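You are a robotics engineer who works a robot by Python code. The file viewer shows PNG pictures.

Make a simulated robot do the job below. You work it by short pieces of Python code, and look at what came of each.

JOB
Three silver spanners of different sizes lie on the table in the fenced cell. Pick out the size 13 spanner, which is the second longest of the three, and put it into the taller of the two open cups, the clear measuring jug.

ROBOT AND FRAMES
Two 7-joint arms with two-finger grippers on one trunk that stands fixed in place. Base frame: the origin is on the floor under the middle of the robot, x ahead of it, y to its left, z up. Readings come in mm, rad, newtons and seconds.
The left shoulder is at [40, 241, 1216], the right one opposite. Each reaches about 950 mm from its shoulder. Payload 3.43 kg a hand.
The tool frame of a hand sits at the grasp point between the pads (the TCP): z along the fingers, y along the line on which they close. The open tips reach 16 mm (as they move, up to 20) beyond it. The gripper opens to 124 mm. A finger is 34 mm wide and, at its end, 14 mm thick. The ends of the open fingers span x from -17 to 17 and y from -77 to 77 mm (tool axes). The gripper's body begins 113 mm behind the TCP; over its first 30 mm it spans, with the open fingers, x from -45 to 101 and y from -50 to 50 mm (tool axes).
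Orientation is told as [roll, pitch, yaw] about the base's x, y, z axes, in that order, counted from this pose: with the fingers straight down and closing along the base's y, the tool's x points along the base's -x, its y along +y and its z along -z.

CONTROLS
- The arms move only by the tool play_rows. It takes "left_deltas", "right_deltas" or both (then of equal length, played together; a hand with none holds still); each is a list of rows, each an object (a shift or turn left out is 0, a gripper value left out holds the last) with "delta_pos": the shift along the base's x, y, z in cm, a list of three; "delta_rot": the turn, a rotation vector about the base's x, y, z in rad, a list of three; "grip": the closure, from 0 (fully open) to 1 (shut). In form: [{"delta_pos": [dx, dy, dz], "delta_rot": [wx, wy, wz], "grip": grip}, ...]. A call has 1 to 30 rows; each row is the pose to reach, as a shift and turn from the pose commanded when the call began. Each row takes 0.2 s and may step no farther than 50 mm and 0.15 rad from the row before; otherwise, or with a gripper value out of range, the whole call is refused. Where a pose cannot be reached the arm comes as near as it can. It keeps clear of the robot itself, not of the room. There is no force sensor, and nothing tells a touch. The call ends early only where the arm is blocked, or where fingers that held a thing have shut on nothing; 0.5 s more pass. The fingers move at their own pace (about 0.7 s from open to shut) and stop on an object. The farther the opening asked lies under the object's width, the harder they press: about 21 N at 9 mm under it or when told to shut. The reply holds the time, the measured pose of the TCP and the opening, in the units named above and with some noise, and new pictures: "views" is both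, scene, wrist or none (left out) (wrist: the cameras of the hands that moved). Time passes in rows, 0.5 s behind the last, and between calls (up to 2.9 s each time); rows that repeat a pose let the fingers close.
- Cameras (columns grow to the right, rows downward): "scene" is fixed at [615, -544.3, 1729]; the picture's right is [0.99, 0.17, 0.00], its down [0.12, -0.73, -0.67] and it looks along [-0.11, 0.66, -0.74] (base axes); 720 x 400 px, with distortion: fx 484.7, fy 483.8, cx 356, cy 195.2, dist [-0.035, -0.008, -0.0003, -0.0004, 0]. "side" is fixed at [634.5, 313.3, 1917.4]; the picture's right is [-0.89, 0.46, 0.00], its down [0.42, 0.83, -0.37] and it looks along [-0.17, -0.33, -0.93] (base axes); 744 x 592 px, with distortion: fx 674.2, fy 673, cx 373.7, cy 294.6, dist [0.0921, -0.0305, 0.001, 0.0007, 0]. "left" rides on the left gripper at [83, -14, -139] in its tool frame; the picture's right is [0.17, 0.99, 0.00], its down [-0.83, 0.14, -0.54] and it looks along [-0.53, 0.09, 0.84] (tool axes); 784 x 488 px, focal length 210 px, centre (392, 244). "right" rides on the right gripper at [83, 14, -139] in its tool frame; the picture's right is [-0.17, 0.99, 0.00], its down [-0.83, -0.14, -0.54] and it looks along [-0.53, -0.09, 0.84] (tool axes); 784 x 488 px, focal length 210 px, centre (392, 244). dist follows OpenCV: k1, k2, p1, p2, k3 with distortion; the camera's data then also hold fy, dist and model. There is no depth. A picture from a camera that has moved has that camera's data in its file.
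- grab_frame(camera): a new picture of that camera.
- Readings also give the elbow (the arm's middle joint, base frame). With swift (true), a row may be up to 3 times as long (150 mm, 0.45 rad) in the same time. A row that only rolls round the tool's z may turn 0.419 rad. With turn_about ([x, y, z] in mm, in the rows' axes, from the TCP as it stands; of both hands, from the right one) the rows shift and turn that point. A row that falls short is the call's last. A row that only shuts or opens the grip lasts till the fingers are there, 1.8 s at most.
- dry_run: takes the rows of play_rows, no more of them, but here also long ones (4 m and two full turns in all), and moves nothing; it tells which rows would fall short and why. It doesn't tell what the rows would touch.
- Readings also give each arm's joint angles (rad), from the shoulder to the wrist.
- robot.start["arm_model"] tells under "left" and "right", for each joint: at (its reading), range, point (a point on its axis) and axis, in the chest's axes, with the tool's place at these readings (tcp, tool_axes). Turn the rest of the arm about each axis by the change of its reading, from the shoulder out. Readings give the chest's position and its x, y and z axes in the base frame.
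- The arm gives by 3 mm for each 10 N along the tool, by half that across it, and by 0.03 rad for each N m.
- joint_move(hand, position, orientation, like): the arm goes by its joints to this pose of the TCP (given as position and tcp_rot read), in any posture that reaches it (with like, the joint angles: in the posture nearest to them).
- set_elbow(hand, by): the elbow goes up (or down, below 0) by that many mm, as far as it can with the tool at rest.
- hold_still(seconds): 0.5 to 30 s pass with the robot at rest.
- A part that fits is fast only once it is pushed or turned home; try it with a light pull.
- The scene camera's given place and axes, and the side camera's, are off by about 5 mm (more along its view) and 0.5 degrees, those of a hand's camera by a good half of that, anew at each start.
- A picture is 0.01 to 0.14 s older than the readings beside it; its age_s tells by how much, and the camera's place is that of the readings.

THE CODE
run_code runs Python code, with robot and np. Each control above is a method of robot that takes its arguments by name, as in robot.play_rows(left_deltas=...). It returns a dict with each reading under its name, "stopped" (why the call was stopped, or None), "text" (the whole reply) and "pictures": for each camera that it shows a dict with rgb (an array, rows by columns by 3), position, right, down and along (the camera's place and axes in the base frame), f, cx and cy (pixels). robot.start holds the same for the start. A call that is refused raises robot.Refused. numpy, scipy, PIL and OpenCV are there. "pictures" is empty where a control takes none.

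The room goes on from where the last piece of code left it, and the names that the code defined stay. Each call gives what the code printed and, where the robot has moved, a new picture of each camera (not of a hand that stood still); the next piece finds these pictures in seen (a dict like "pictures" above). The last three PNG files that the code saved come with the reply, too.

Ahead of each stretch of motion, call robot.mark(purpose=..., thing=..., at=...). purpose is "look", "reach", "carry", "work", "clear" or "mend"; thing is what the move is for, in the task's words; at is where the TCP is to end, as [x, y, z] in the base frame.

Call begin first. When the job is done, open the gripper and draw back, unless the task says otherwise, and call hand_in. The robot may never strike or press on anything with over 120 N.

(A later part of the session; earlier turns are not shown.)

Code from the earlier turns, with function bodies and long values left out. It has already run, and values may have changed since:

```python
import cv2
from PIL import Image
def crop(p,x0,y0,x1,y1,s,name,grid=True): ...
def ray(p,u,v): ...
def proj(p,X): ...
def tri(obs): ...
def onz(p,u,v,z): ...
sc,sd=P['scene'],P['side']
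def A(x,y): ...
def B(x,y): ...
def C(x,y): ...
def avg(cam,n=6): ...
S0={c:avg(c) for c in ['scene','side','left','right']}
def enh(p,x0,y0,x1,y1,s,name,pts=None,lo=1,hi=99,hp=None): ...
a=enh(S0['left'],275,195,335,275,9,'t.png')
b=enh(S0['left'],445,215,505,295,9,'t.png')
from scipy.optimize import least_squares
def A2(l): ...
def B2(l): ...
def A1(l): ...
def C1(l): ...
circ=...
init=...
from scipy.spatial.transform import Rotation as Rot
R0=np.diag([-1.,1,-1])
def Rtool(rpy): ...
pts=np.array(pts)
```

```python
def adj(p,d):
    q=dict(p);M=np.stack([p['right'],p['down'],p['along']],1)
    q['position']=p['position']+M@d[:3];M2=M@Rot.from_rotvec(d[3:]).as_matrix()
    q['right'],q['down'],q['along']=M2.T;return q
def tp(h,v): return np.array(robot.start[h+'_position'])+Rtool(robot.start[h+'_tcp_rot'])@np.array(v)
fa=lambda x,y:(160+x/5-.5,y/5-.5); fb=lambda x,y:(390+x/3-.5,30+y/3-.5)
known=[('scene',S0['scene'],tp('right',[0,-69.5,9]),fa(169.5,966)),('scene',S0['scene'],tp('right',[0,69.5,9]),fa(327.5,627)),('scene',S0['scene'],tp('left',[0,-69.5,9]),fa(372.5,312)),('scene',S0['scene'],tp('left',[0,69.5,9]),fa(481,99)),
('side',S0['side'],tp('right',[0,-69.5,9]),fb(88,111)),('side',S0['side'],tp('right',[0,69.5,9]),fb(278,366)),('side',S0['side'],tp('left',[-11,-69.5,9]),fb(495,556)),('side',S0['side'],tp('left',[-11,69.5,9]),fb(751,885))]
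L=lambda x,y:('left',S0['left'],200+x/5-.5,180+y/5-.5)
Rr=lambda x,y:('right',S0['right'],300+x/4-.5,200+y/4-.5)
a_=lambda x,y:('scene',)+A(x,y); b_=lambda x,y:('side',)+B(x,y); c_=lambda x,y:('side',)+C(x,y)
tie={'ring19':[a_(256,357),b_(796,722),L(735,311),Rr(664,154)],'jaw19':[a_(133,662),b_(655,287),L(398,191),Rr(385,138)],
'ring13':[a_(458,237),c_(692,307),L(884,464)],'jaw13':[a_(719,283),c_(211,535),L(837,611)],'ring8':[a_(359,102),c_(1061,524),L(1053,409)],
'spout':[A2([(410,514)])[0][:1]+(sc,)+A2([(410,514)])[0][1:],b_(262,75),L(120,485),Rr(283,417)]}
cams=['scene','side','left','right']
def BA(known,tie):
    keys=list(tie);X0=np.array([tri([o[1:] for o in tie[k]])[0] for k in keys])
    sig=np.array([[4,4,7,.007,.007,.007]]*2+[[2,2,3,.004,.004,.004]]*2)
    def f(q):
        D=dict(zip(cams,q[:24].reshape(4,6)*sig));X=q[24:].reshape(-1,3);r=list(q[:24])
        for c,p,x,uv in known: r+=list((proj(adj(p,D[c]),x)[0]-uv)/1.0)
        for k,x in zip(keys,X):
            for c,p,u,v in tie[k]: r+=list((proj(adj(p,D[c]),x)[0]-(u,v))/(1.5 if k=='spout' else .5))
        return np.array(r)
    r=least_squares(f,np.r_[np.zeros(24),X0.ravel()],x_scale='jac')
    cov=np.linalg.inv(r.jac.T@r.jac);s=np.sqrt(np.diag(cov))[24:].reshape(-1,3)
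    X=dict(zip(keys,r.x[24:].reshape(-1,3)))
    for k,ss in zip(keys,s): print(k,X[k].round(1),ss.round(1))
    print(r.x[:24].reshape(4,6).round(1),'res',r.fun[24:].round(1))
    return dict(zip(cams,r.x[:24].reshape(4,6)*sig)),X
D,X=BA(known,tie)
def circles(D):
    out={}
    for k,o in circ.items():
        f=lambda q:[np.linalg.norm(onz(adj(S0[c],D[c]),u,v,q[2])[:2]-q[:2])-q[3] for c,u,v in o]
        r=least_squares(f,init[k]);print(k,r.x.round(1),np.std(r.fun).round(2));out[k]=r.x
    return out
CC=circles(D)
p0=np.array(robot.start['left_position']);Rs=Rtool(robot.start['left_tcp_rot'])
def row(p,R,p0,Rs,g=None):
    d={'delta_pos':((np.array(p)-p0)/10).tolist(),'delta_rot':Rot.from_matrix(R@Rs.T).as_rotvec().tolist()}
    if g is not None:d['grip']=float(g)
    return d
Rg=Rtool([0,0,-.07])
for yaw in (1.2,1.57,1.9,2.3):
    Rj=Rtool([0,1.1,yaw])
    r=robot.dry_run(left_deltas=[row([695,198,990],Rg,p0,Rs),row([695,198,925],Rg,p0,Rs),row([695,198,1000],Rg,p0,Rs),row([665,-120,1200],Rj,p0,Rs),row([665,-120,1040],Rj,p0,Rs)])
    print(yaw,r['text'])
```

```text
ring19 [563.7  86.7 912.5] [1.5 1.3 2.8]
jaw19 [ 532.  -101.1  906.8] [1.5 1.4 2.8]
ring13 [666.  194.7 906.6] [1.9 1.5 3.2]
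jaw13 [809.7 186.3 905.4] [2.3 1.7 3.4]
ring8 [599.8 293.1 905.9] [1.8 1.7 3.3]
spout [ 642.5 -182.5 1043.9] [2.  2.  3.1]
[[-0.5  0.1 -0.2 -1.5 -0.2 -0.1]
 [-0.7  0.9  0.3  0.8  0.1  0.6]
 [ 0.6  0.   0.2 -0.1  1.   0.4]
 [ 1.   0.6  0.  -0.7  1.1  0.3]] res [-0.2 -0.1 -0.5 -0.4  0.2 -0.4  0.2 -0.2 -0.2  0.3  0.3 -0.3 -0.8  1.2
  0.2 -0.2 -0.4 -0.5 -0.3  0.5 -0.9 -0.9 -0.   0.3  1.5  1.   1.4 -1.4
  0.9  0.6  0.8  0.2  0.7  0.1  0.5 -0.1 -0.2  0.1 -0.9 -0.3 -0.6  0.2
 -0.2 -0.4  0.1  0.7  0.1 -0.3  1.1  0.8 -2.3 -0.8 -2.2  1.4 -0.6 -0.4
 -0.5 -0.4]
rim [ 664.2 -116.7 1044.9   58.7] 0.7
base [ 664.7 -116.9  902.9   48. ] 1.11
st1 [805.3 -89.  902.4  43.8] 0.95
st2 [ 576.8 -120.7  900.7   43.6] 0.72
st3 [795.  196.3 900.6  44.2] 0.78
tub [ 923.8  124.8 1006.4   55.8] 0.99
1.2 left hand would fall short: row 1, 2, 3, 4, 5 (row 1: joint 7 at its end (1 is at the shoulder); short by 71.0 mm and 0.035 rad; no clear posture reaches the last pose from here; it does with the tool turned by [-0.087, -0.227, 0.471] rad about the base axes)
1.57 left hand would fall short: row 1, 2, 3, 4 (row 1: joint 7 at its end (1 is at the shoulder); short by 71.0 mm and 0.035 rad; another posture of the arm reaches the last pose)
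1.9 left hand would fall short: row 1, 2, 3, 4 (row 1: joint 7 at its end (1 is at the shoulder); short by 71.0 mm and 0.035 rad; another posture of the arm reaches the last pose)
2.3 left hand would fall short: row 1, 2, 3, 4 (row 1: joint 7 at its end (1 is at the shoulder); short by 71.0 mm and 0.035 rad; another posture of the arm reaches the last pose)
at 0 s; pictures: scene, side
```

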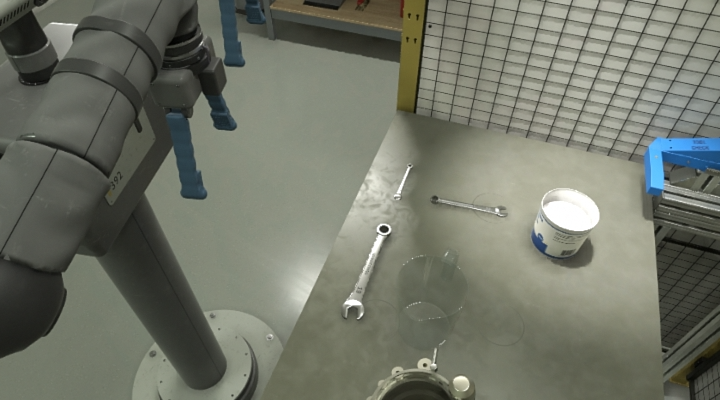

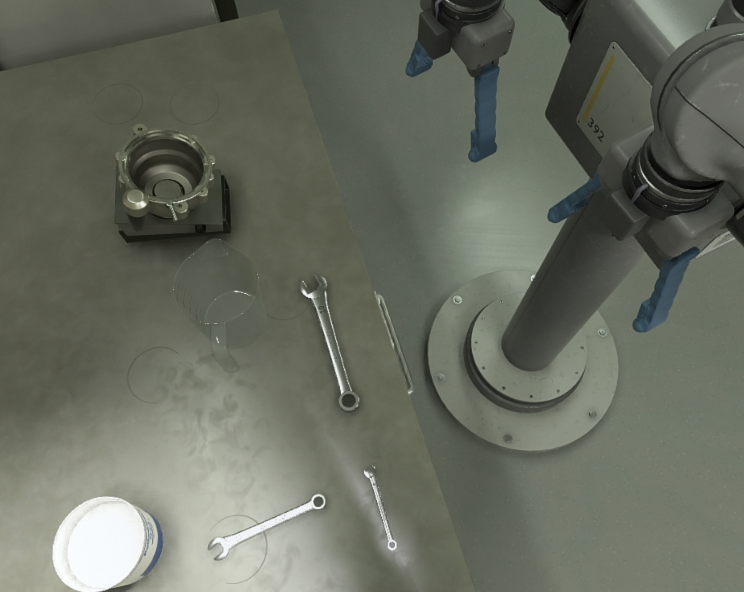

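```python
AM=robot.start['arm_model'];ch=np.array([0,0,1215.7])
def fk(h,q):
    m=AM[h];R=np.eye(3);t=np.zeros(3);js=[]
    for i in range(7):
        a=np.array(m['axis'][i]);p=np.array(m['point'][i]);js.append(R@p+t+ch)
        Ri=Rot.from_rotvec(a/np.linalg.norm(a)*(q[i]-m['at'][i])).as_matrix()
        t=R@(p-Ri@p)+t;R=R@Ri
    return R@np.array(m['tcp'])+t+ch,R@np.array(m['tool_axes']).T,np.array(js)
def ik(h,p,R,q0,w=.3):
    lo,hi=np.array(AM[h]['range']).T
    def f(q):
        a,b,_=fk(h,q);return np.r_[a-p,300*Rot.from_matrix(b@R.T).as_rotvec(),w*(q-q0)]
    r=least_squares(f,np.clip(q0,lo+.03,hi-.03),bounds=(lo+.02,hi-.02),max_nfev=60);return r.x,np.linalg.norm(r.fun[:6])
ql=np.array(AM['left']['at']);rng=np.random.default_rng(0)
for yaw in (-.07,np.pi-.07):
  for i in range(6):
    lo,hi=np.array(AM['left']['range']).T
    q,e=ik('left',np.array([695,192,919]),Rtool([0,0,yaw]),ql if i==0 else rng.uniform(lo,hi))
    print(round(yaw,2),q.round(2),round(e,1),fk('left',q)[2][3].round())
for pit in (0,-.1,-.2):
  for yaw in (-.07,np.pi-.07):
    Rg=Rot.from_rotvec([0,pit,0]).as_matrix()@Rtool([0,0,yaw])
    r=robot.dry_run(left_deltas=[row([520,190,1200],Rtool([0,0,yaw/2]),p0,Rs),row([695,192,990],Rg,p0,Rs),row([695,192,919],Rg,p0,Rs)])
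    print(pit,yaw,r['text'])
print(r)
```

```text
-0.07 [ 1.76  0.34 -2.16  1.05 -1.57  1.4  -2.98] 21.4 [ 391.  338. 1264.]
-0.07 [ 1.1   0.06 -0.33  0.88  2.5   2.5   2.31] 0.0 [ 379.  255. 1074.]
-0.07 [ 1.84 -0.33  2.55  0.88 -2.02 -1.34  0.08] 0.0 [ 387.  141. 1284.]
-0.07 [ 1.79 -0.38  2.37  0.88 -1.82 -1.41  0.04] 0.0 [ 385.  125. 1269.]
-0.07 [-1.13  2.55  0.71  1.34 -1.13  1.13  2.98] 128.7 [ 335.  430. 1328.]
-0.07 [ 1.27  0.28 -1.01  0.88 -2.84  2.15  2.8 ] 0.0 [ 388.  319. 1126.]
3.07 [ 1.64  0.32 -1.94  0.88 -1.77  1.61 -0.03] 0.0 [ 397.  328. 1230.]
3.07 [ 2.77 -0.38 -2.55  2.39 -2.66  0.31 -2.98] 386.8 [ 186.   89. 1517.]
3.07 [ 1.54  0.02 -2.55  0.05 -2.84 -2.05 -2.5 ] 84.3 [ 406.  229. 1178.]
3.07 [ 1.54  0.02 -2.55  0.05 -2.84 -2.05 -2.5 ] 84.3 [ 406.  229. 1178.]
3.07 [ 1.54  0.02 -2.55  0.05 -2.84 -2.05 -2.5 ] 84.3 [ 406.  229. 1178.]
3.07 [ 1.61 -0.38  2.55  1.11  2.84 -0.1  -2.38] 282.6 [ 387.  121. 1204.]
0 -0.07 left hand would fall short: row 2, 3 (row 2: joint 7 at its end (1 is at the shoulder); short by 121.0 mm and 0.035 rad; another posture of the arm reaches the last pose)
0 3.0715926535897933 every row is in reach
-0.1 -0.07 left hand would fall short: row 2 (row 2: joint 7 at its end (1 is at the shoulder); short by 20.0 mm and 0.0 rad; another posture of the arm reaches the last pose)
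-0.1 3.0715926535897933 every row is in reach
-0.2 -0.07 every row is in reach
-0.2 3.0715926535897933 every row is in reach
{'stopped': None, 'text': 'every row is in reach', 'every row is in reach': '', 'pictures': {}}
at 0 s; pictures: scene, side
```

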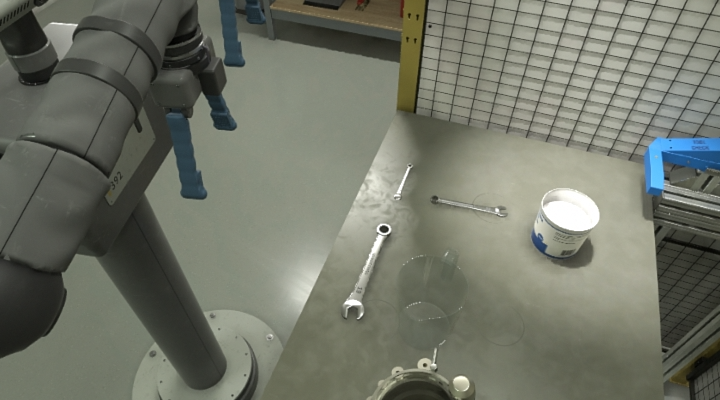

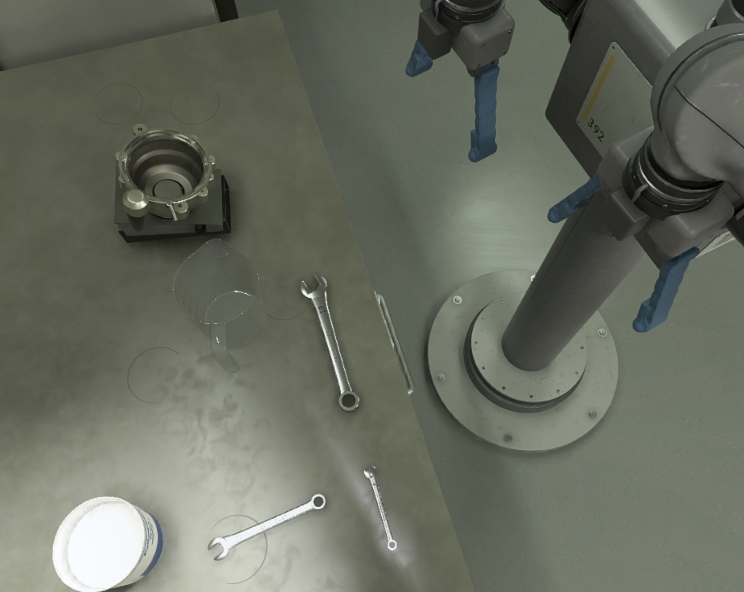

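```python
def Rh(az,tilt): # az: heading of the spanner's jaw end, tilt: how far the jaw end dips
    return Rot.from_rotvec([0,0,az]).as_matrix()@Rot.from_rotvec([0,tilt,0]).as_matrix()@Rtool([0,0,np.pi])
Rg=Rh(-.06,0)
qg,_=ik('left',np.array([695,192,919]),Rg,ql)
for az in (1.2,1.57,1.9,2.2,2.5):
    t=1.1;h=np.array([np.cos(az),np.sin(az),0]);J=np.array([664.5,-117,1030])-15*h
    W=[([520,190,1200],Rtool([0,0,1.55])),([695,192,990],Rg),([695,192,919],Rg),([690,185,1020],Rg),([670,50,1150],Rh(az/2,t/2)),(J+[0,0,170],Rh(az,t)),(J,Rh(az,t))]
    r=robot.dry_run(left_deltas=[row(a,b,p0,Rs) for a,b in W]);print(az,r['text'])
    q=qg
    for a,b in W[3:]:
        q,e=ik('left',np.array(a),b,q);js=fk('left',q)[2];print('   ',q.round(2),round(e,1),js[3].round(),js[5].round())
```

```text
1.2 left hand would fall short: row 5, 6, 7 (row 5: joint 7 at its end (1 is at the shoulder); short by 82.0 mm and 2.426 rad; no clear posture reaches the last pose from here; it does with the tool turned by [0.279, -0.297, 0.332] rad about the base axes)
    [ 1.81  0.32 -1.96  0.92 -1.75  1.77 -0.07] 0.0 [ 390.  329. 1288.] [ 690.  185. 1265.]
    [ 1.83 -0.08 -2.24  0.18 -1.47  2.59 -0.09] 46.6 [ 396.  186. 1290.] [ 719.  136. 1357.]
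    [ 1.73 -0.15 -1.78  0.18 -0.86  1.99  0.99] 17.7 [ 394.  156. 1264.] [ 716.   79. 1309.]
    [ 1.48 -0.15 -1.8   0.18 -0.86  1.84  0.86] 15.7 [ 395.  156. 1178.] [ 719.   78. 1143.]
1.57 left hand would fall short: row 5, 6, 7 (row 5: joint 7 at its end (1 is at the shoulder); short by 78.0 mm and 2.199 rad; another posture of the arm reaches the last pose)
    [ 1.81  0.32 -1.96  0.92 -1.75  1.77 -0.07] 0.0 [ 390.  329. 1288.] [ 690.  185. 1265.]
    [ 1.83 -0.06 -2.2   0.18 -1.38  2.49  0.16] 32.1 [ 397.  193. 1290.] [ 721.  149. 1357.]
    [ 1.73 -0.21 -1.67  0.05 -0.93  1.79  1.27] 38.7 [ 388.  134. 1267.] [ 713.   76. 1319.]
    [ 1.46 -0.21 -1.61  0.05 -0.94  1.64  1.1 ] 41.2 [ 389.  135. 1174.] [ 717.   78. 1137.]
1.9 left hand would fall short: row 5, 6, 7 (row 5: joint 7 at its end (1 is at the shoulder); short by 72.0 mm and 2.025 rad; another posture of the arm reaches the last pose)
    [ 1.81  0.32 -1.96  0.92 -1.75  1.77 -0.07] 0.0 [ 390.  329. 1288.] [ 690.  185. 1265.]
    [ 1.82 -0.04 -2.08  0.18 -1.4   2.41  0.37] 17.9 [ 397.  198. 1290.] [ 722.  159. 1357.]
    [ 1.76 -0.24 -1.62  0.05 -0.99  1.55  1.6 ] 87.2 [ 383.  125. 1278.] [ 705.   59. 1339.]
    [ 1.46 -0.23 -1.53  0.05 -0.96  1.37  1.38] 91.8 [ 387.  128. 1177.] [ 713.   64. 1138.]
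2.2 left hand would fall short: row 5, 6 (row 5: joint 7 at its end (1 is at the shoulder); short by 67.0 mm and 1.833 rad; another posture of the arm reaches the last pose)
    [ 1.81  0.32 -1.96  0.92 -1.75  1.77 -0.07] 0.0 [ 390.  329. 1288.] [ 690.  185. 1265.]
    [ 1.81 -0.03 -1.99  0.18 -1.42  2.34  0.56] 4.1 [ 398.  201. 1290.] [ 723.  165. 1358.]
    [ 2.27  0.16 -2.33  1.53  0.14  0.06  2.19] 0.0 [ 334.  277. 1433.] [ 545.   47. 1311.]
    [ 1.87  0.21 -2.23  1.54 -0.01 -0.2   2.14] 0.0 [ 392.  295. 1306.] [ 545.   47. 1141.]
2.5 left hand would fall short: row 5, 6, 7 (row 5: joint 7 at its end (1 is at the shoulder); short by 63.0 mm and 1.658 rad; another posture of the arm reaches the last pose)
    [ 1.81  0.32 -1.96  0.92 -1.75  1.77 -0.07] 0.0 [ 390.  329. 1288.] [ 690.  185. 1265.]
    [ 1.83  0.16 -1.74  0.56 -1.45  2.03  1.03] 0.0 [ 396.  270. 1303.] [ 710.  172. 1359.]
    [ 2.45 -0.06 -2.51  1.62  0.4  -0.23  2.51] 0.0 [ 291.  201. 1481.] [ 502.    5. 1311.]
    [ 2.07 -0.03 -2.48  1.64  0.25 -0.59  2.6 ] 0.0 [ 372.  211. 1370.] [ 502.    5. 1141.]
at 0 s; pictures: scene, side
```

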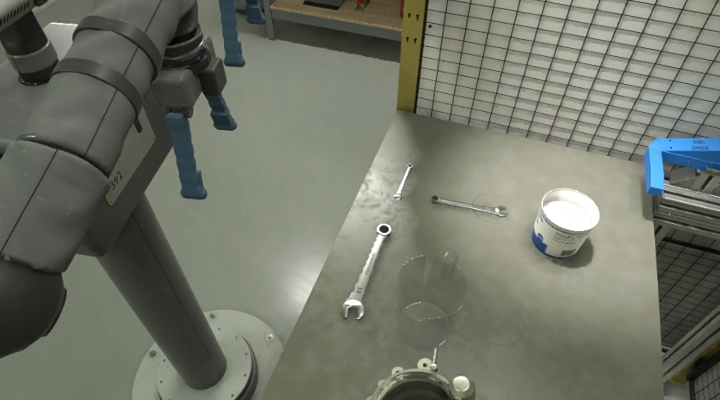

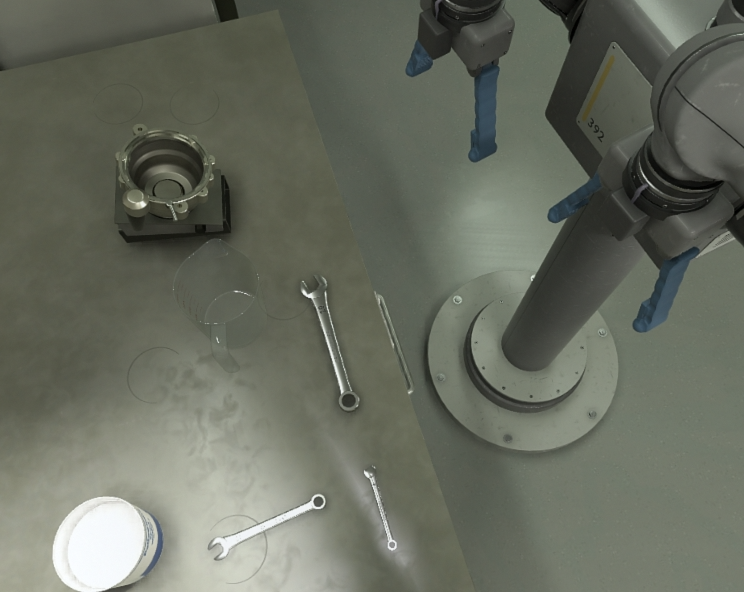

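```python
def rows(W,p0,Rs):
    out=[];prev=np.zeros(3)
    for w in W:
        d=row(w[0],w[1],p0,Rs,w[2] if len(w)>2 else None);v=np.array(d['delta_rot']);n=np.linalg.norm(v)
        if n>1e-6:
            v=min([v*(1+2*np.pi*k/n) for k in (-1,0,1)],key=lambda u:np.linalg.norm(u-prev))
        d['delta_rot']=v.tolist();prev=v;out.append(d)
    return out
ss=lambda t:(lambda u:u*u*(3-2*u))(np.clip(t,0,1))
def bez(Ps,t):
    Ps=np.array(Ps,float)
    while len(Ps)>1: Ps=Ps[:-1]*(1-t)+Ps[1:]*t
    return Ps[0]
for az in (1.6,1.75,1.9):
    t=1.15;h=np.array([np.cos(az),np.sin(az),0]);J=np.array([664.5,-117,1030])-15*h
    W=[([520,190,1200],Rtool([0,0,1.55])),([695,192,990],Rg),([695,192,919],Rg),([695,192,970],Rg)]
    for s in np.linspace(0,1,13)[1:]:
        W.append((bez([[695,192,970],[650,170,1130],J+[-20,100,170],J+[0,0,170]],s),Rh(-.06+(az+.06)*min(1,s*1.1),t*s**1.5)))
    W+=[(J+[0,0,80],Rh(az,t)),(J,Rh(az,t))]
    try:
        r=robot.dry_run(left_deltas=rows(W,p0,Rs));print(az,r['text'])
    except robot.Refused as e: print(e)
    q=qg
    for a,b in W[3:]:
        q,e=ik('left',np.array(a),b,q,w=3);js=fk('left',q)[2];print('   ',q.round(2),round(e,1),js[3].round(),js[5].round())
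```

```text
1.6 left hand would fall short: row 10, 11, 12 (row 10: the arm is stretched; short by 13.0 mm and 0.07 rad; another posture of the arm reaches the last pose)
    [ 1.72  0.32 -1.95  0.9  -1.76  1.69 -0.05] 0.0 [ 394.  330. 1259.] [ 695.  192. 1215.]
    [ 1.79  0.32 -1.95  0.91 -1.75  1.78  0.07] 0.0 [ 391.  328. 1281.] [ 691.  184. 1253.]
    [ 1.83  0.27 -1.96  0.86 -1.73  1.9   0.15] 0.0 [ 391.  313. 1297.] [ 694.  172. 1287.]
    [ 1.86  0.21 -1.97  0.75 -1.7   2.02  0.21] 0.0 [ 393.  289. 1307.] [ 701.  160. 1316.]
    [ 1.87  0.13 -1.98  0.6  -1.67  2.16  0.24] 0.0 [ 395.  259. 1311.] [ 709.  149. 1340.]
    [ 1.86  0.03 -2.    0.4  -1.66  2.32  0.24] 0.1 [ 396.  222. 1307.] [ 715.  139. 1358.]
    [ 1.83 -0.07 -2.    0.19 -1.65  2.46  0.25] 2.6 [ 394.  186. 1297.] [ 716.  133. 1370.]
    [ 1.83 -0.08 -1.91  0.17 -1.57  2.41  0.47] 3.6 [ 393.  181. 1299.] [ 714.  128. 1375.]
    [ 1.81 -0.14 -1.85  0.05 -1.51  2.39  0.63] 0.3 [ 390.  159. 1292.] [ 712.  123. 1374.]
    [ 1.8  -0.16 -1.73  0.05 -1.4   2.23  0.89] 11.4 [ 389.  154. 1292.] [ 712.  115. 1369.]
    [ 1.78 -0.17 -1.62  0.05 -1.29  2.05  1.11] 28.0 [ 388.  148. 1288.] [ 712.  104. 1358.]
    [ 1.75 -0.19 -1.53  0.05 -1.19  1.86  1.28] 46.9 [ 388.  141. 1281.] [ 713.   91. 1341.]
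    [ 1.7  -0.21 -1.44  0.05 -1.11  1.76  1.27] 45.6 [ 389.  136. 1267.] [ 715.   81. 1309.]
    [ 1.56 -0.2  -1.43  0.05 -1.09  1.69  1.17] 50.1 [ 392.  136. 1217.] [ 722.   81. 1212.]
    [ 1.43 -0.2  -1.41  0.05 -1.08  1.62  1.09] 45.9 [ 390.  138. 1172.] [ 716.   83. 1125.]
1.75 every row is in reach
    [ 1.72  0.32 -1.95  0.9  -1.76  1.69 -0.05] 0.0 [ 394.  330. 1259.] [ 695.  192. 1215.]
    [ 1.79  0.32 -1.95  0.91 -1.75  1.78  0.09] 0.0 [ 391.  328. 1281.] [ 691.  184. 1253.]
    [ 1.83  0.28 -1.96  0.86 -1.73  1.9   0.18] 0.0 [ 391.  313. 1297.] [ 694.  173. 1287.]
    [ 1.86  0.21 -1.96  0.75 -1.7   2.02  0.25] 0.0 [ 393.  291. 1307.] [ 701.  161. 1316.]
    [ 1.87  0.14 -1.96  0.62 -1.67  2.14  0.31] 0.0 [ 394.  264. 1311.] [ 708.  151. 1340.]
    [ 1.86  0.06 -1.96  0.46 -1.64  2.26  0.37] 0.0 [ 395.  235. 1310.] [ 713.  143. 1358.]
    [ 1.85  0.01 -1.92  0.35 -1.6   2.32  0.49] 0.0 [ 395.  214. 1307.] [ 714.  137. 1370.]
    [ 1.85  0.03 -1.81  0.41 -1.51  2.21  0.79] 0.1 [ 395.  223. 1310.] [ 710.  133. 1376.]
    [ 1.83  0.12 -1.66  0.6  -1.41  1.97  1.18] 0.1 [ 396.  253. 1308.] [ 699.  129. 1374.]
    [ 1.78  0.2  -1.52  0.8  -1.34  1.7   1.55] 0.1 [ 396.  285. 1295.] [ 680.  123. 1366.]
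    [ 1.72  0.28 -1.42  1.01 -1.32  1.4   1.9 ] 0.1 [ 396.  311. 1273.] [ 654.  113. 1351.]
    [ 1.65  0.32 -1.36  1.2  -1.35  1.1   2.21] 0.0 [ 396.  328. 1250.] [ 626.   99. 1329.]
    [ 1.56  0.3  -1.29  1.2  -1.31  0.98  2.2 ] 0.0 [ 399.  319. 1220.] [ 627.   88. 1300.]
    [ 1.41  0.31 -1.31  1.23 -1.32  0.88  2.14] 0.0 [ 395.  324. 1167.] [ 627.   88. 1210.]
    [ 1.28  0.3  -1.31  1.2  -1.31  0.82  2.02] 0.0 [ 386.  320. 1121.] [ 627.   88. 1130.]
1.9 every row is in reach
    [ 1.72  0.32 -1.95  0.9  -1.76  1.69 -0.05] 0.0 [ 394.  330. 1259.] [ 695.  192. 1215.]
    [ 1.79  0.32 -1.95  0.91 -1.75  1.78  0.1 ] 0.0 [ 391.  328. 1281.] [ 691.  184. 1253.]
    [ 1.83  0.28 -1.96  0.86 -1.73  1.89  0.21] 0.0 [ 391.  313. 1297.] [ 694.  173. 1287.]
    [ 1.86  0.22 -1.96  0.76 -1.7   2.01  0.3 ] 0.0 [ 392.  292. 1307.] [ 700.  163. 1316.]
    [ 1.87  0.15 -1.95  0.64 -1.67  2.13  0.38] 0.0 [ 394.  268. 1311.] [ 706.  154. 1340.]
    [ 1.87  0.1  -1.93  0.52 -1.63  2.2   0.5 ] 0.0 [ 395.  248. 1312.] [ 710.  147. 1358.]
    [ 1.86  0.08 -1.86  0.49 -1.57  2.2   0.7 ] 0.0 [ 394.  241. 1313.] [ 709.  142. 1370.]
    [ 1.85  0.12 -1.74  0.58 -1.49  2.06  1.03] 0.1 [ 394.  256. 1313.] [ 701.  138. 1376.]
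    [ 1.82  0.2  -1.6   0.76 -1.41  1.83  1.41] 0.1 [ 394.  283. 1306.] [ 685.  133. 1374.]
    [ 1.77  0.27 -1.49  0.96 -1.37  1.56  1.79] 0.1 [ 393.  310. 1290.] [ 661.  125. 1366.]
    [ 1.71  0.33 -1.41  1.16 -1.4   1.26  2.16] 0.1 [ 392.  332. 1270.] [ 630.  111. 1351.]
    [ 1.65  0.36 -1.38  1.33 -1.5   0.97  2.53] 0.1 [ 391.  343. 1251.] [ 598.   92. 1329.]
    [ 1.57  0.34 -1.32  1.35 -1.5   0.82  2.56] 0.0 [ 395.  335. 1222.] [ 597.   80. 1300.]
    [ 1.42  0.36 -1.35  1.38 -1.52  0.71  2.52] 0.0 [ 391.  340. 1170.] [ 597.   80. 1210.]
    [ 1.29  0.35 -1.36  1.35 -1.51  0.63  2.42] 0.0 [ 383.  337. 1123.] [ 597.   80. 1130.]
at 0 s; pictures: scene, side
```

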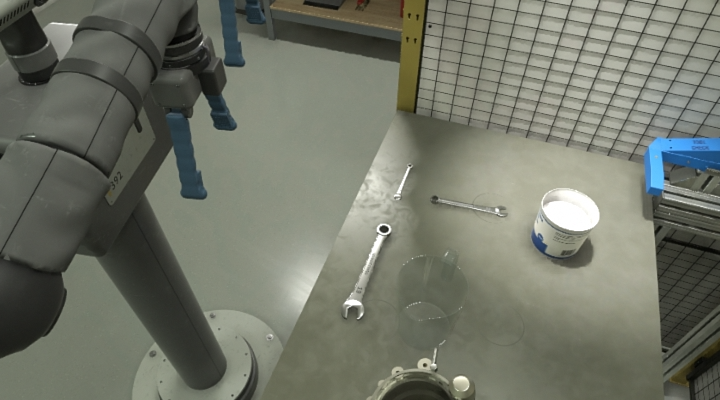

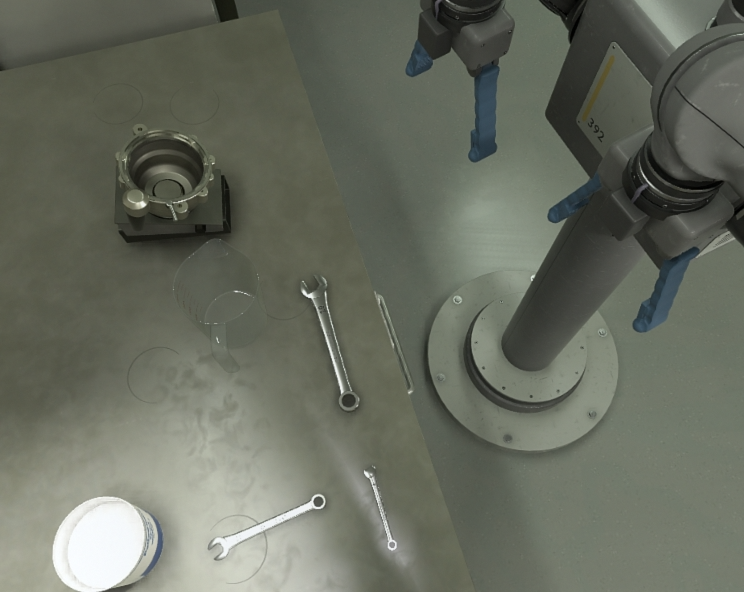

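```python
print(onz(adj(sc,D['scene']),398,112,901))
def ease(n,a=.2):
    t=np.linspace(0,1,2001);v=np.minimum(1,np.minimum(t,1-t)/a);s=np.cumsum(v);s/=s[-1]
    return np.interp(np.arange(1,n+1)/n,t,s)
az0=-.065;Rg=Rh(az0,0);pre=np.array([699,192.5,960.]);y0=robot.start['left_tcp_rot'][2]
W=[(bez([p0,[520,190,1260],[699,192.5,1130],pre],s),Rtool([0,0,y0+(np.pi+az0-y0)*s]),.74*ss((s-.3)/.5)) for s in ease(25,.15)]
rw=rows(W,p0,Rs)
t=robot.dry_run(left_deltas=rw)['text'];print(t)
if t.startswith('every'):
    robot.mark(purpose='reach',thing='size 13 spanner',at=[699,192.5,920])
    r1=robot.play_rows(left_deltas=rw);print(r1['text'])
    cp,cR=pre.copy(),Rg.copy()
```

```text
[549.98309161 497.30831503 901.        ]
every row is in reach
t: 5.5
left_position: [699.0, 192.0, 960.7]
left_tcp_rot: [0.0, -0.005, 3.075]
left_grip_width: 31.2
left_joint angles: [1.751, 0.283, -2.082, 0.857, -1.613, 1.62, -0.07]
left_elbow: [397.0, 319.5, 1265.1]
right_position: [326.2, -93.2, 1265.8]
right_tcp_rot: [0.001, 0.0, 0.051]
right_grip_width: 124.0
right_joint angles: [2.175, 0.564, -1.339, 1.977, -1.702, 2.306, -2.464]
right_elbow: [303.4, -412.2, 1406.9]
left joints allow a turn about the tool's z of: [2.793, -2.967]
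chest position: [0.6, -1.1, 1215.5]
chest axes: [[1.0, 0.0, 0.0], [0.0, 1.0, 0.0], [0.0, 0.0, 1.0]]
at 5 s; pictures: scene, left, side
```

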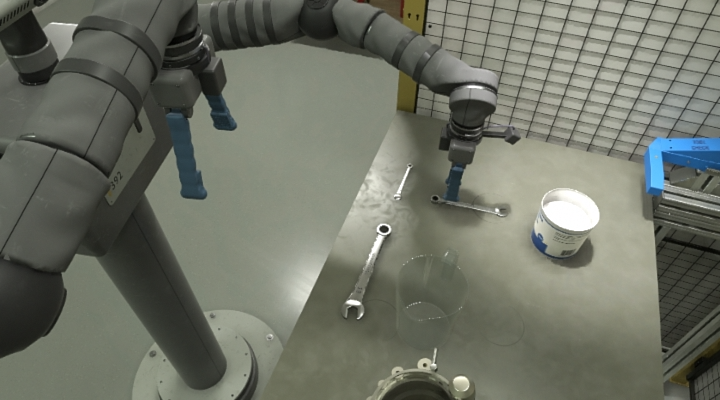

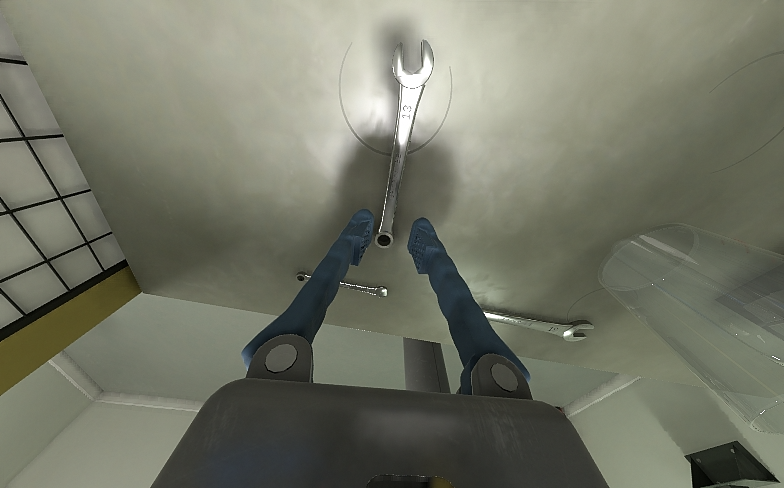

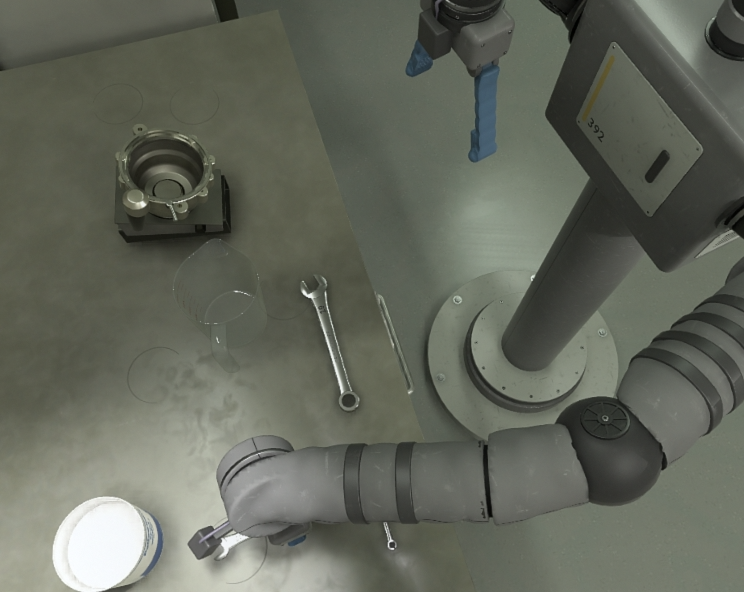

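```python
S1={c:avg(c,4) for c in ['scene','left']}
print({a:b for a,b in S1['left'].items() if a not in('rgb','fl')})
crop(S1['left'],320,25,470,280,4,'a.png')
crop(S1['left'],280,200,620,360,4,'b.png')
crop(S1['scene'],420,110,530,230,8,'c.png')
```

```text
{'position': array([ 784. ,  199.8, 1098.5]), 'right': array([ 0.0989, -0.9951, -0.0031]), 'down': array([-0.8354, -0.0847,  0.543 ]), 'along': array([-0.5407, -0.051 , -0.8397]), 'f': 210.5, 'cx': 392.0, 'cy': 244.0, 'age_s': 0.047}
at 5 s; pictures: a.png, b.png, c.png
```

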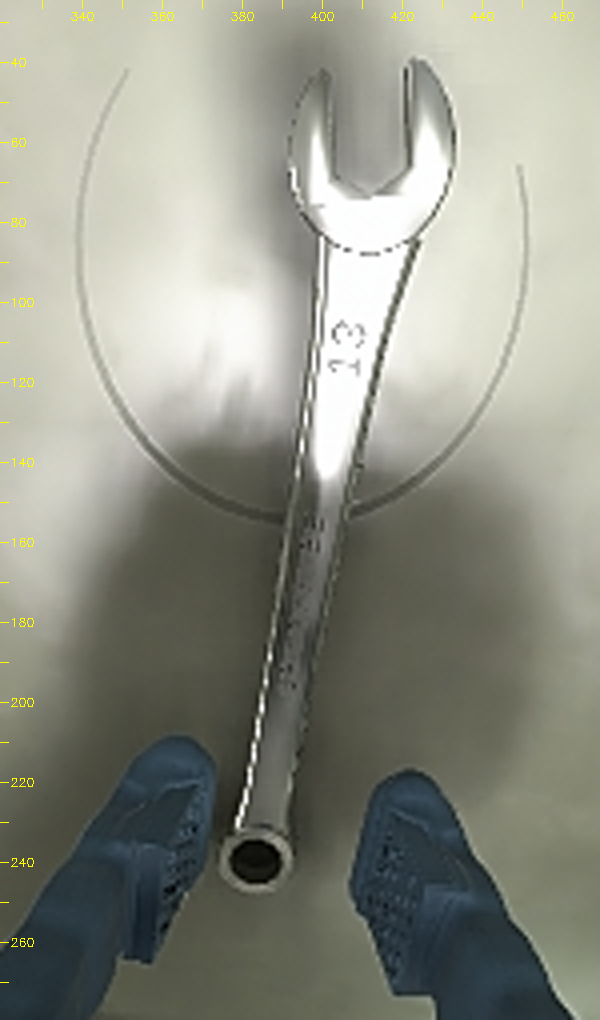

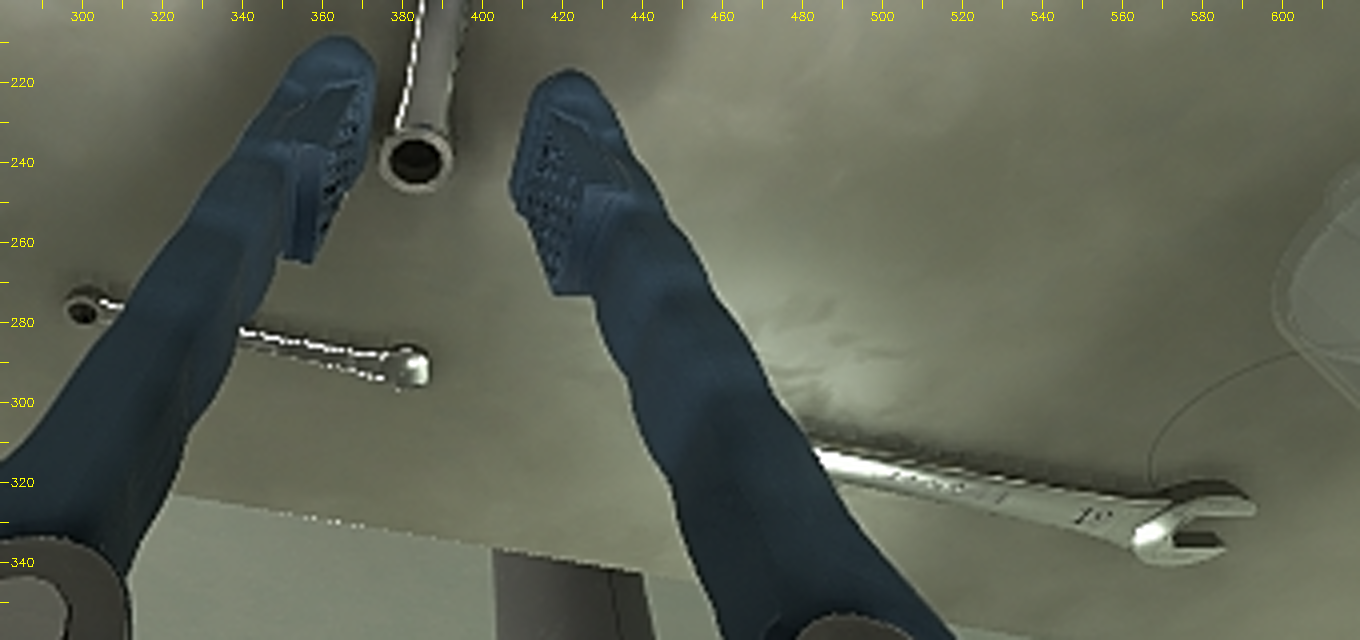

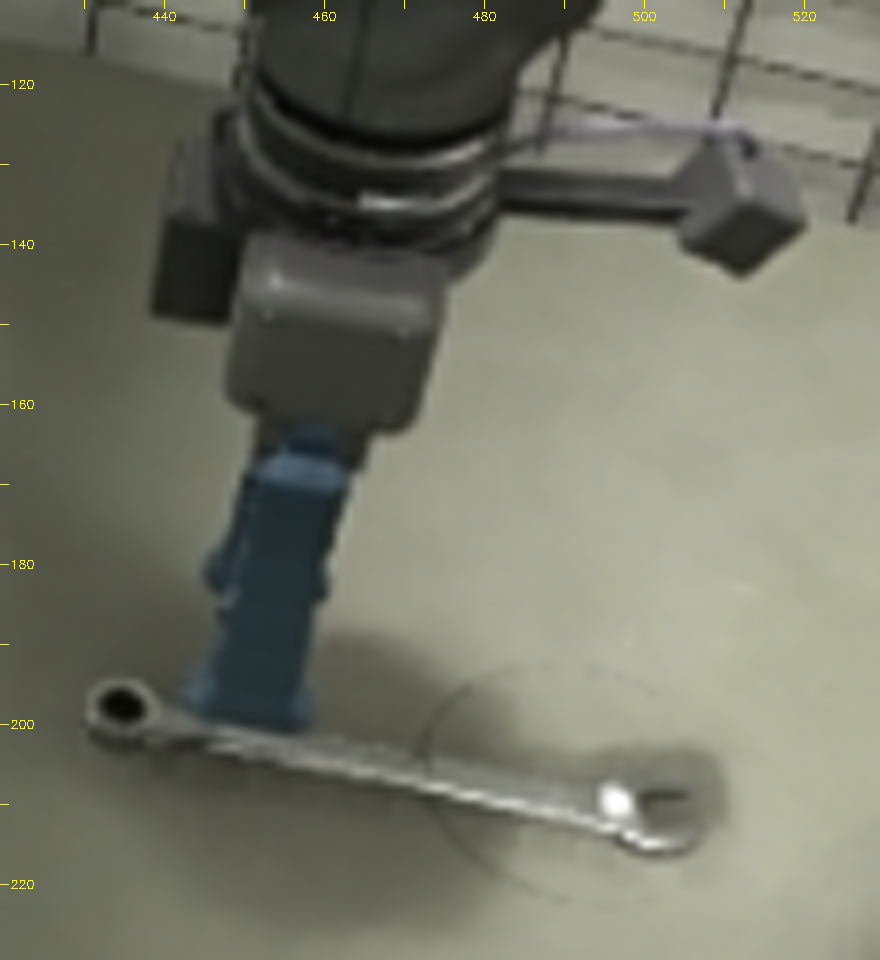

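```python
l1=S1['left']
La=lambda x,y:('left',l1,320+x/4-.5,25+y/4-.5);Lb=lambda x,y:('left',l1,280+x/4-.5,200+y/4-.5)
Sc=lambda x,y:('scene',sc,420+x/8-.5,110+y/8-.5)
tie['ring13']=[Sc(121,704),c_(692,307),L(884,464),La(256,862)]
tie['jaw13']=[Sc(634,806),c_(211,535),L(837,611),La(369,195)]
tie['ring8'].append(Lb(83,311));tie['jaw19'].append(Lb(1172,532))
R1=Rtool(r1['left_tcp_rot']);p1=np.array(r1['left_position'])
known.append(('scene',sc,p1+R1@np.array([0,22.6,12]),Sc(250,707)[2:]))
cobs={k:[(c,S0[c],u,v) for c,u,v in circ[k]] for k in ('st1','st2','st3','rim','base')}
cobs['st3']+=[La(*a) for a in [(127,70),(90,160),(78,250),(95,360),(150,455),(220,505),(275,518),(365,511),(440,465),(505,360),(528,250),(519,168)]]
cobs['st2']+=[Lb(*a) for a in [(1151,470),(1165,425),(1220,380),(1290,354)]]
def BA2():
    keys=list(tie);X0=np.array([X[k] for k in keys]);ck=list(cobs);n=24+3*len(keys)
    sig=np.array([[4,4,7,.007,.007,.007]]*2+[[2,2,3,.004,.004,.004]]*2)
    def f(q):
        D=dict(zip(cams,q[:24].reshape(4,6)*sig));XX=q[24:n].reshape(-1,3);r=list(q[:24]);cache={}
        def ad(c,p):
            if id(p) not in cache: cache[id(p)]=adj(p,D[c])
            return cache[id(p)]
        for c,p,x,uv in known: r+=list((proj(ad(c,p),x)[0]-uv)/.7)
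        for k,x in zip(keys,XX):
            for c,p,u,v in tie[k]: r+=list((proj(ad(c,p),x)[0]-(u,v))/(1.5 if k=='spout' else .6))
        Q=q[n:].reshape(-1,4)
        for k,w in zip(ck,Q):
            r+=[(np.linalg.norm(onz(ad(c,p),u,v,w[2])[:2]-w[:2])-w[3])/1. for c,p,u,v in cobs[k]]
        r+=[(Q[0,2]-Q[2,2])/.2,(Q[1,2]-Q[2,2])/.2]
        return np.array(r)
    r=least_squares(f,np.r_[np.zeros(24),X0.ravel(),np.ravel([CC[k] for k in ck])],x_scale='jac')
    s=np.sqrt(np.diag(np.linalg.inv(r.jac.T@r.jac)))
    for i,k in enumerate(keys):print(k,r.x[24+3*i:27+3*i].round(1),s[24+3*i:27+3*i].round(1))
    for i,k in enumerate(ck):print(k,r.x[n+4*i:n+4+4*i].round(1),s[n+4*i:n+4+4*i].round(1))
    print(r.fun[:110].round(1))
    return dict(zip(cams,r.x[:24].reshape(4,6)*sig))
D=BA2()
la=adj(l1,D['left'])
for a in [(238,820),(290,820),(254,720),(308,720),(272,610),(332,610),(287,510),(352,510),(320,240),(420,240),(325,68),(415,58),(254,894),(289,160),(456,150)]:
    print(a,onz(la,*La(*a)[2:],905).round(1))
# finger tips in tool frame
def intool(p,R,t,u,v,x):
    o,r=ray(p,u,v);o=R.T@(o-t);r=R.T@r;return o+r*(x-o[0])/r[0]
print(intool(la,R1,p1,*La(177,774)[2:],10),intool(la,R1,p1,*La(408,807)[2:],10))
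print(proj(la,[p1+R1@np.array([10,y,12]) for y in(-22.6,22.6)]),La(177,774)[2:],La(408,807)[2:])
```

```text
ring19 [563.2  87.1 913. ] [0.9 0.8 1.9]
jaw19 [ 531.1 -100.6  908.7] [0.9 0.8 1.6]
ring13 [665.5 195.7 909.5] [0.8 0.7 1.8]
jaw13 [808.2 186.5 906. ] [0.9 0.8 2.3]
ring8 [599.2 293.6 906.1] [0.9 0.8 1.8]
spout [ 641.9 -182.4 1044.6] [1.6 1.6 2.6]
st1 [804.7 -88.2 900.5  43.8] [1.1 0.9 1.5 0.3]
st2 [ 576.8 -119.7  900.5   43.2] [1.  0.8 1.5 0.5]
st3 [793.9 196.9 900.5  44. ] [0.9 0.8 1.5 0.3]
rim [ 663.5 -116.2 1044.6   58.7] [0.8 0.8 1.2 0.3]
base [ 663.9 -116.3  902.7   48. ] [0.9 0.8 1.5 0.3]
[-0.8  0.6 -0.1 -1.1 -0.1  0.2 -0.4  1.   0.5  0.9  0.   0.3  0.4  0.6
 -1.3  0.4  1.5  0.4  1.   0.5 -0.1 -0.6  1.2  0.3  0.2  0.1 -0.5 -0.2
  0.3 -0.2  0.2  0.3  0.1 -0.1  0.7 -0.9 -1.   1.6  0.3 -0.   0.4 -1.7
  0.1 -0.2 -0.1  0.2 -0.5 -0.8  0.2  0.2  1.5  0.4  2.  -2.4  1.4  0.9
  0.9  0.4  0.3 -0.8  0.1  0.7  0.2  0.2 -0.   0.7 -0.1  0.2 -0.2 -0.6
 -0.  -0.9 -0.3 -1.  -0.4 -0.4  0.1  0.8  0.   0.1  0.5  0.4 -0.   0.3
 -1.9 -0.9 -2.1  0.8 -0.1 -0.6 -0.5 -0.4 -0.2  1.5  0.2 -0.4  0.3  0.6
 -0.9 -0.1  0.5 -0.  -0.5 -1.   0.1  0.8  1.4  0.3 -1.1  0.8]
(238, 820) [675.5 201.4 905. ]
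(290, 820) [676.9 187.6 905. ]
(254, 720) [704.2 199.3 905. ]
(308, 720) [705.6 186.  905. ]
(272, 610) [731.6 197.3 905. ]
(332, 610) [733.  183.5 905. ]
(287, 510) [753.4 196.  905. ]
(352, 510) [754.8 181.9 905. ]
(320, 240) [800.7 194.4 905. ]
(420, 240) [802.6 175.8 905. ]
(325, 68) [824.4 196.4 905. ]
(415, 58) [827.2 181.2 905. ]
(254, 894) [652.2 195.3 905. ]
(289, 160) [811.6 201.4 905. ]
(456, 150) [816.  171.7 905. ]
[ 10.         -22.26143748   9.3044691 ] [10.         24.79255334 10.08992361]
[[363.67326027 216.49676961]
 [418.59520173 224.78934058]] (363.75, 218.0) (421.5, 226.25)
at 5 s; pictures: none, as the robot has not moved
```

```python
g=np.array([698.5,194.,917.8]);Rg=Rh(-.067,0)
W=[(cp+(g-cp)*s,Rg) for s in (.2,.5,.76,.92,1)]+[(g,Rg,1.0)]
robot.mark(purpose='reach',thing='size 13 spanner',at=g.tolist())
r2=robot.play_rows(left_deltas=rows(W,cp,cR));print(r2['text']);cp,cR=g.copy(),Rg.copy()
S2={c:avg(c,2) for c in ['scene','left']}
crop(S2['left'],310,0,480,310,3,'a.png');crop(S2['scene'],420,120,530,230,8,'c.png')
```

```text
t: 7.9
left_position: [697.9, 193.6, 917.5]
left_tcp_rot: [0.0, -0.004, 3.075]
left_grip_width: 11.9
left_joint angles: [1.684, 0.286, -2.075, 0.853, -1.62, 1.548, -0.038]
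left_elbow: [398.3, 318.0, 1242.2]
right_position: [326.3, -93.2, 1265.8]
right_tcp_rot: [0.001, 0.0, 0.051]
right_grip_width: 124.0
right_joint angles: [2.175, 0.564, -1.339, 1.977, -1.702, 2.306, -2.464]
right_elbow: [303.4, -412.2, 1406.9]
left joints allow a turn about the tool's z of: [2.967, -2.967]
chest position: [0.6, -1.1, 1215.5]
chest axes: [[1.0, 0.0, 0.0], [0.0, 1.0, 0.0], [0.0, 0.0, 1.0]]
at 8 s; pictures: scene, left, side, a.png, c.png
```

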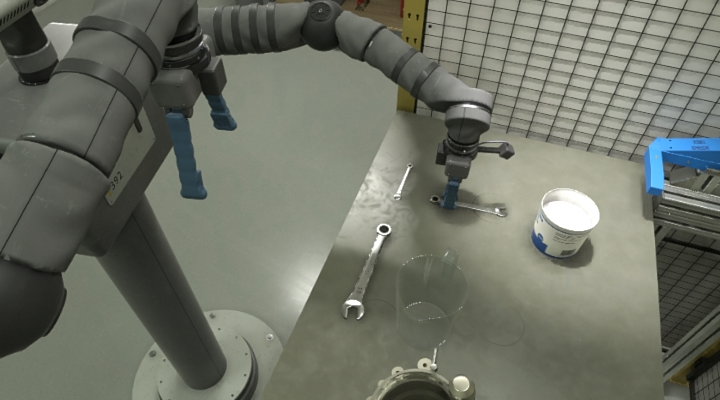

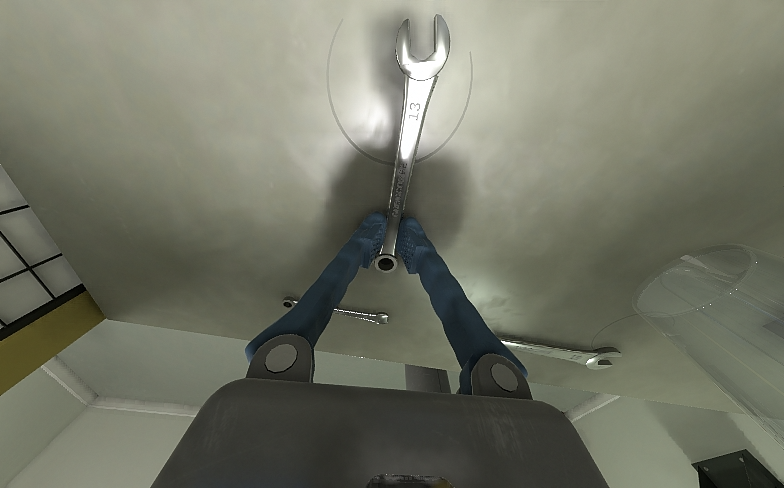

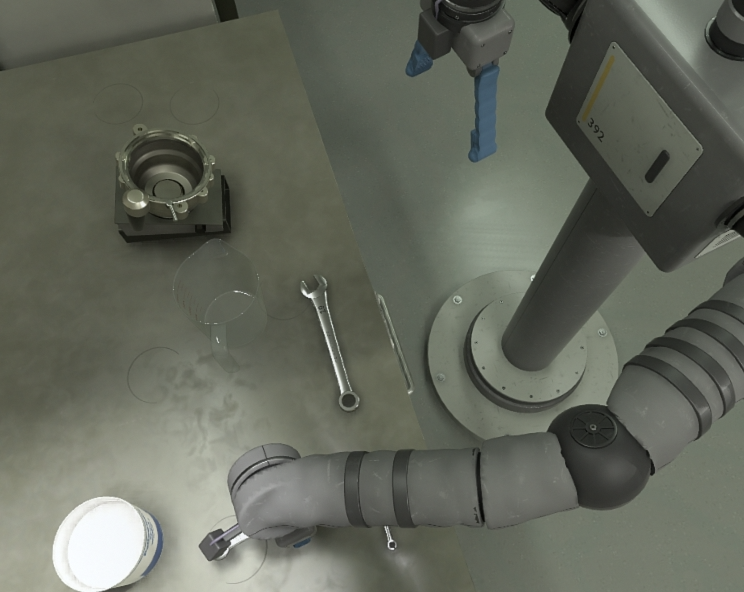

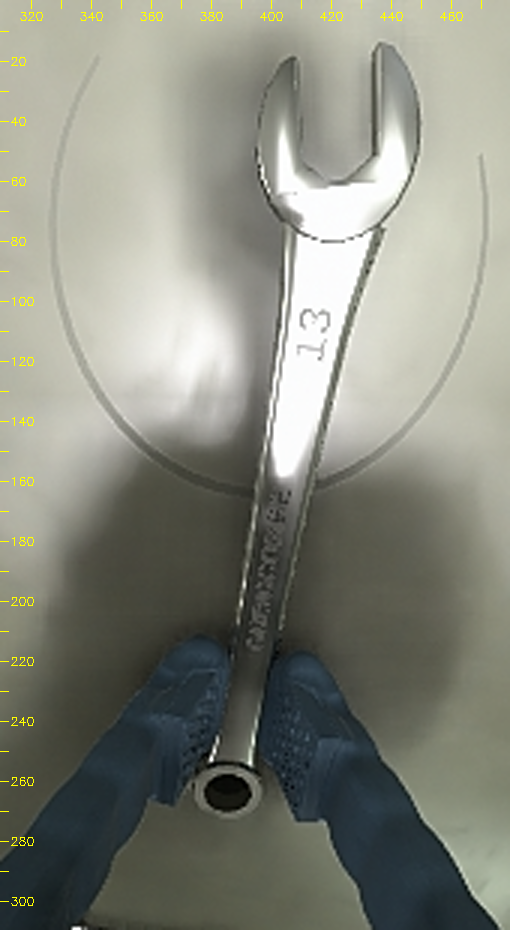

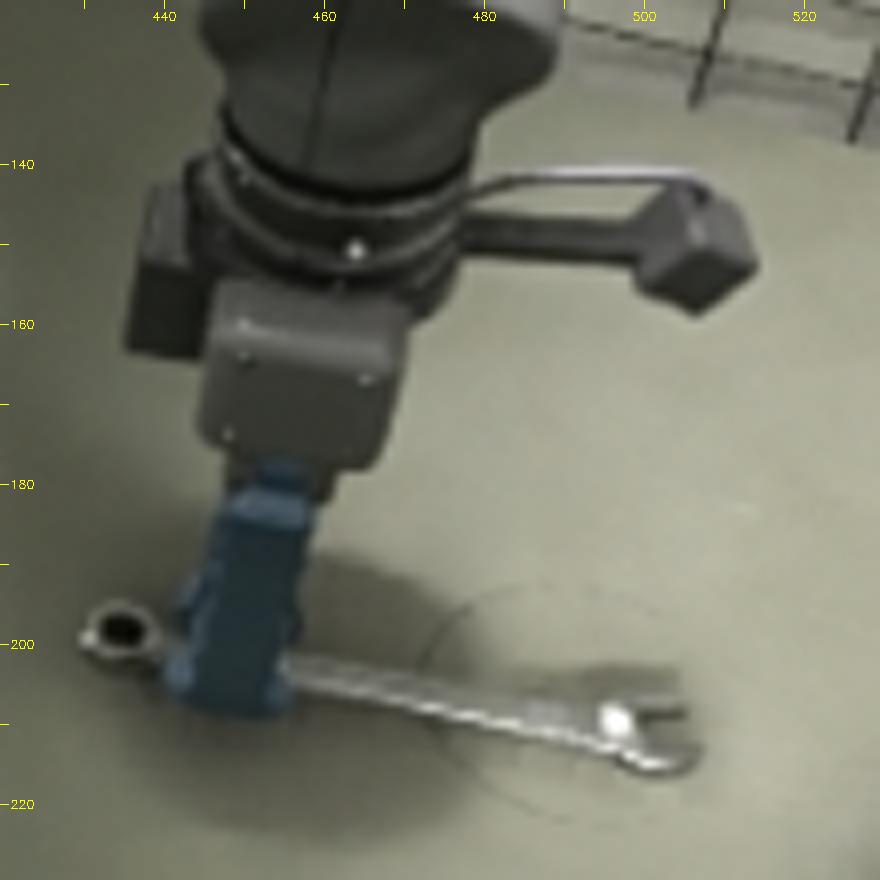

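```python
up=np.array([692,192,965.])
robot.mark(purpose='carry',thing='size 13 spanner',at=[667,-128,1035])
W=[(cp+(up-cp)*s,Rg) for s in (.1,.35,.7,1)]
r3=robot.play_rows(left_deltas=rows(W,cp,cR));print(r3['text'][:260]);cp=up.copy()
S3={c:avg(c,2) for c in ['scene','left']}
crop(S3['left'],310,0,480,310,3,'a.png');crop(S3['scene'],420,120,530,230,8,'c.png')
```

```text
t: 9.3
left_position: [691.6, 191.8, 964.5]
left_tcp_rot: [0.0, -0.004, 3.075]
left_grip_width: 11.9
left_joint angles: [1.77, 0.309, -2.077, 0.918, -1.62, 1.613, -0.037]
left_elbow: [394.5, 326.8, 1272.5]
right_position: [326.3, -93.2, 1265.8]
right_tcp_rot:
at 9 s; pictures: scene, left, side, a.png, c.png
```

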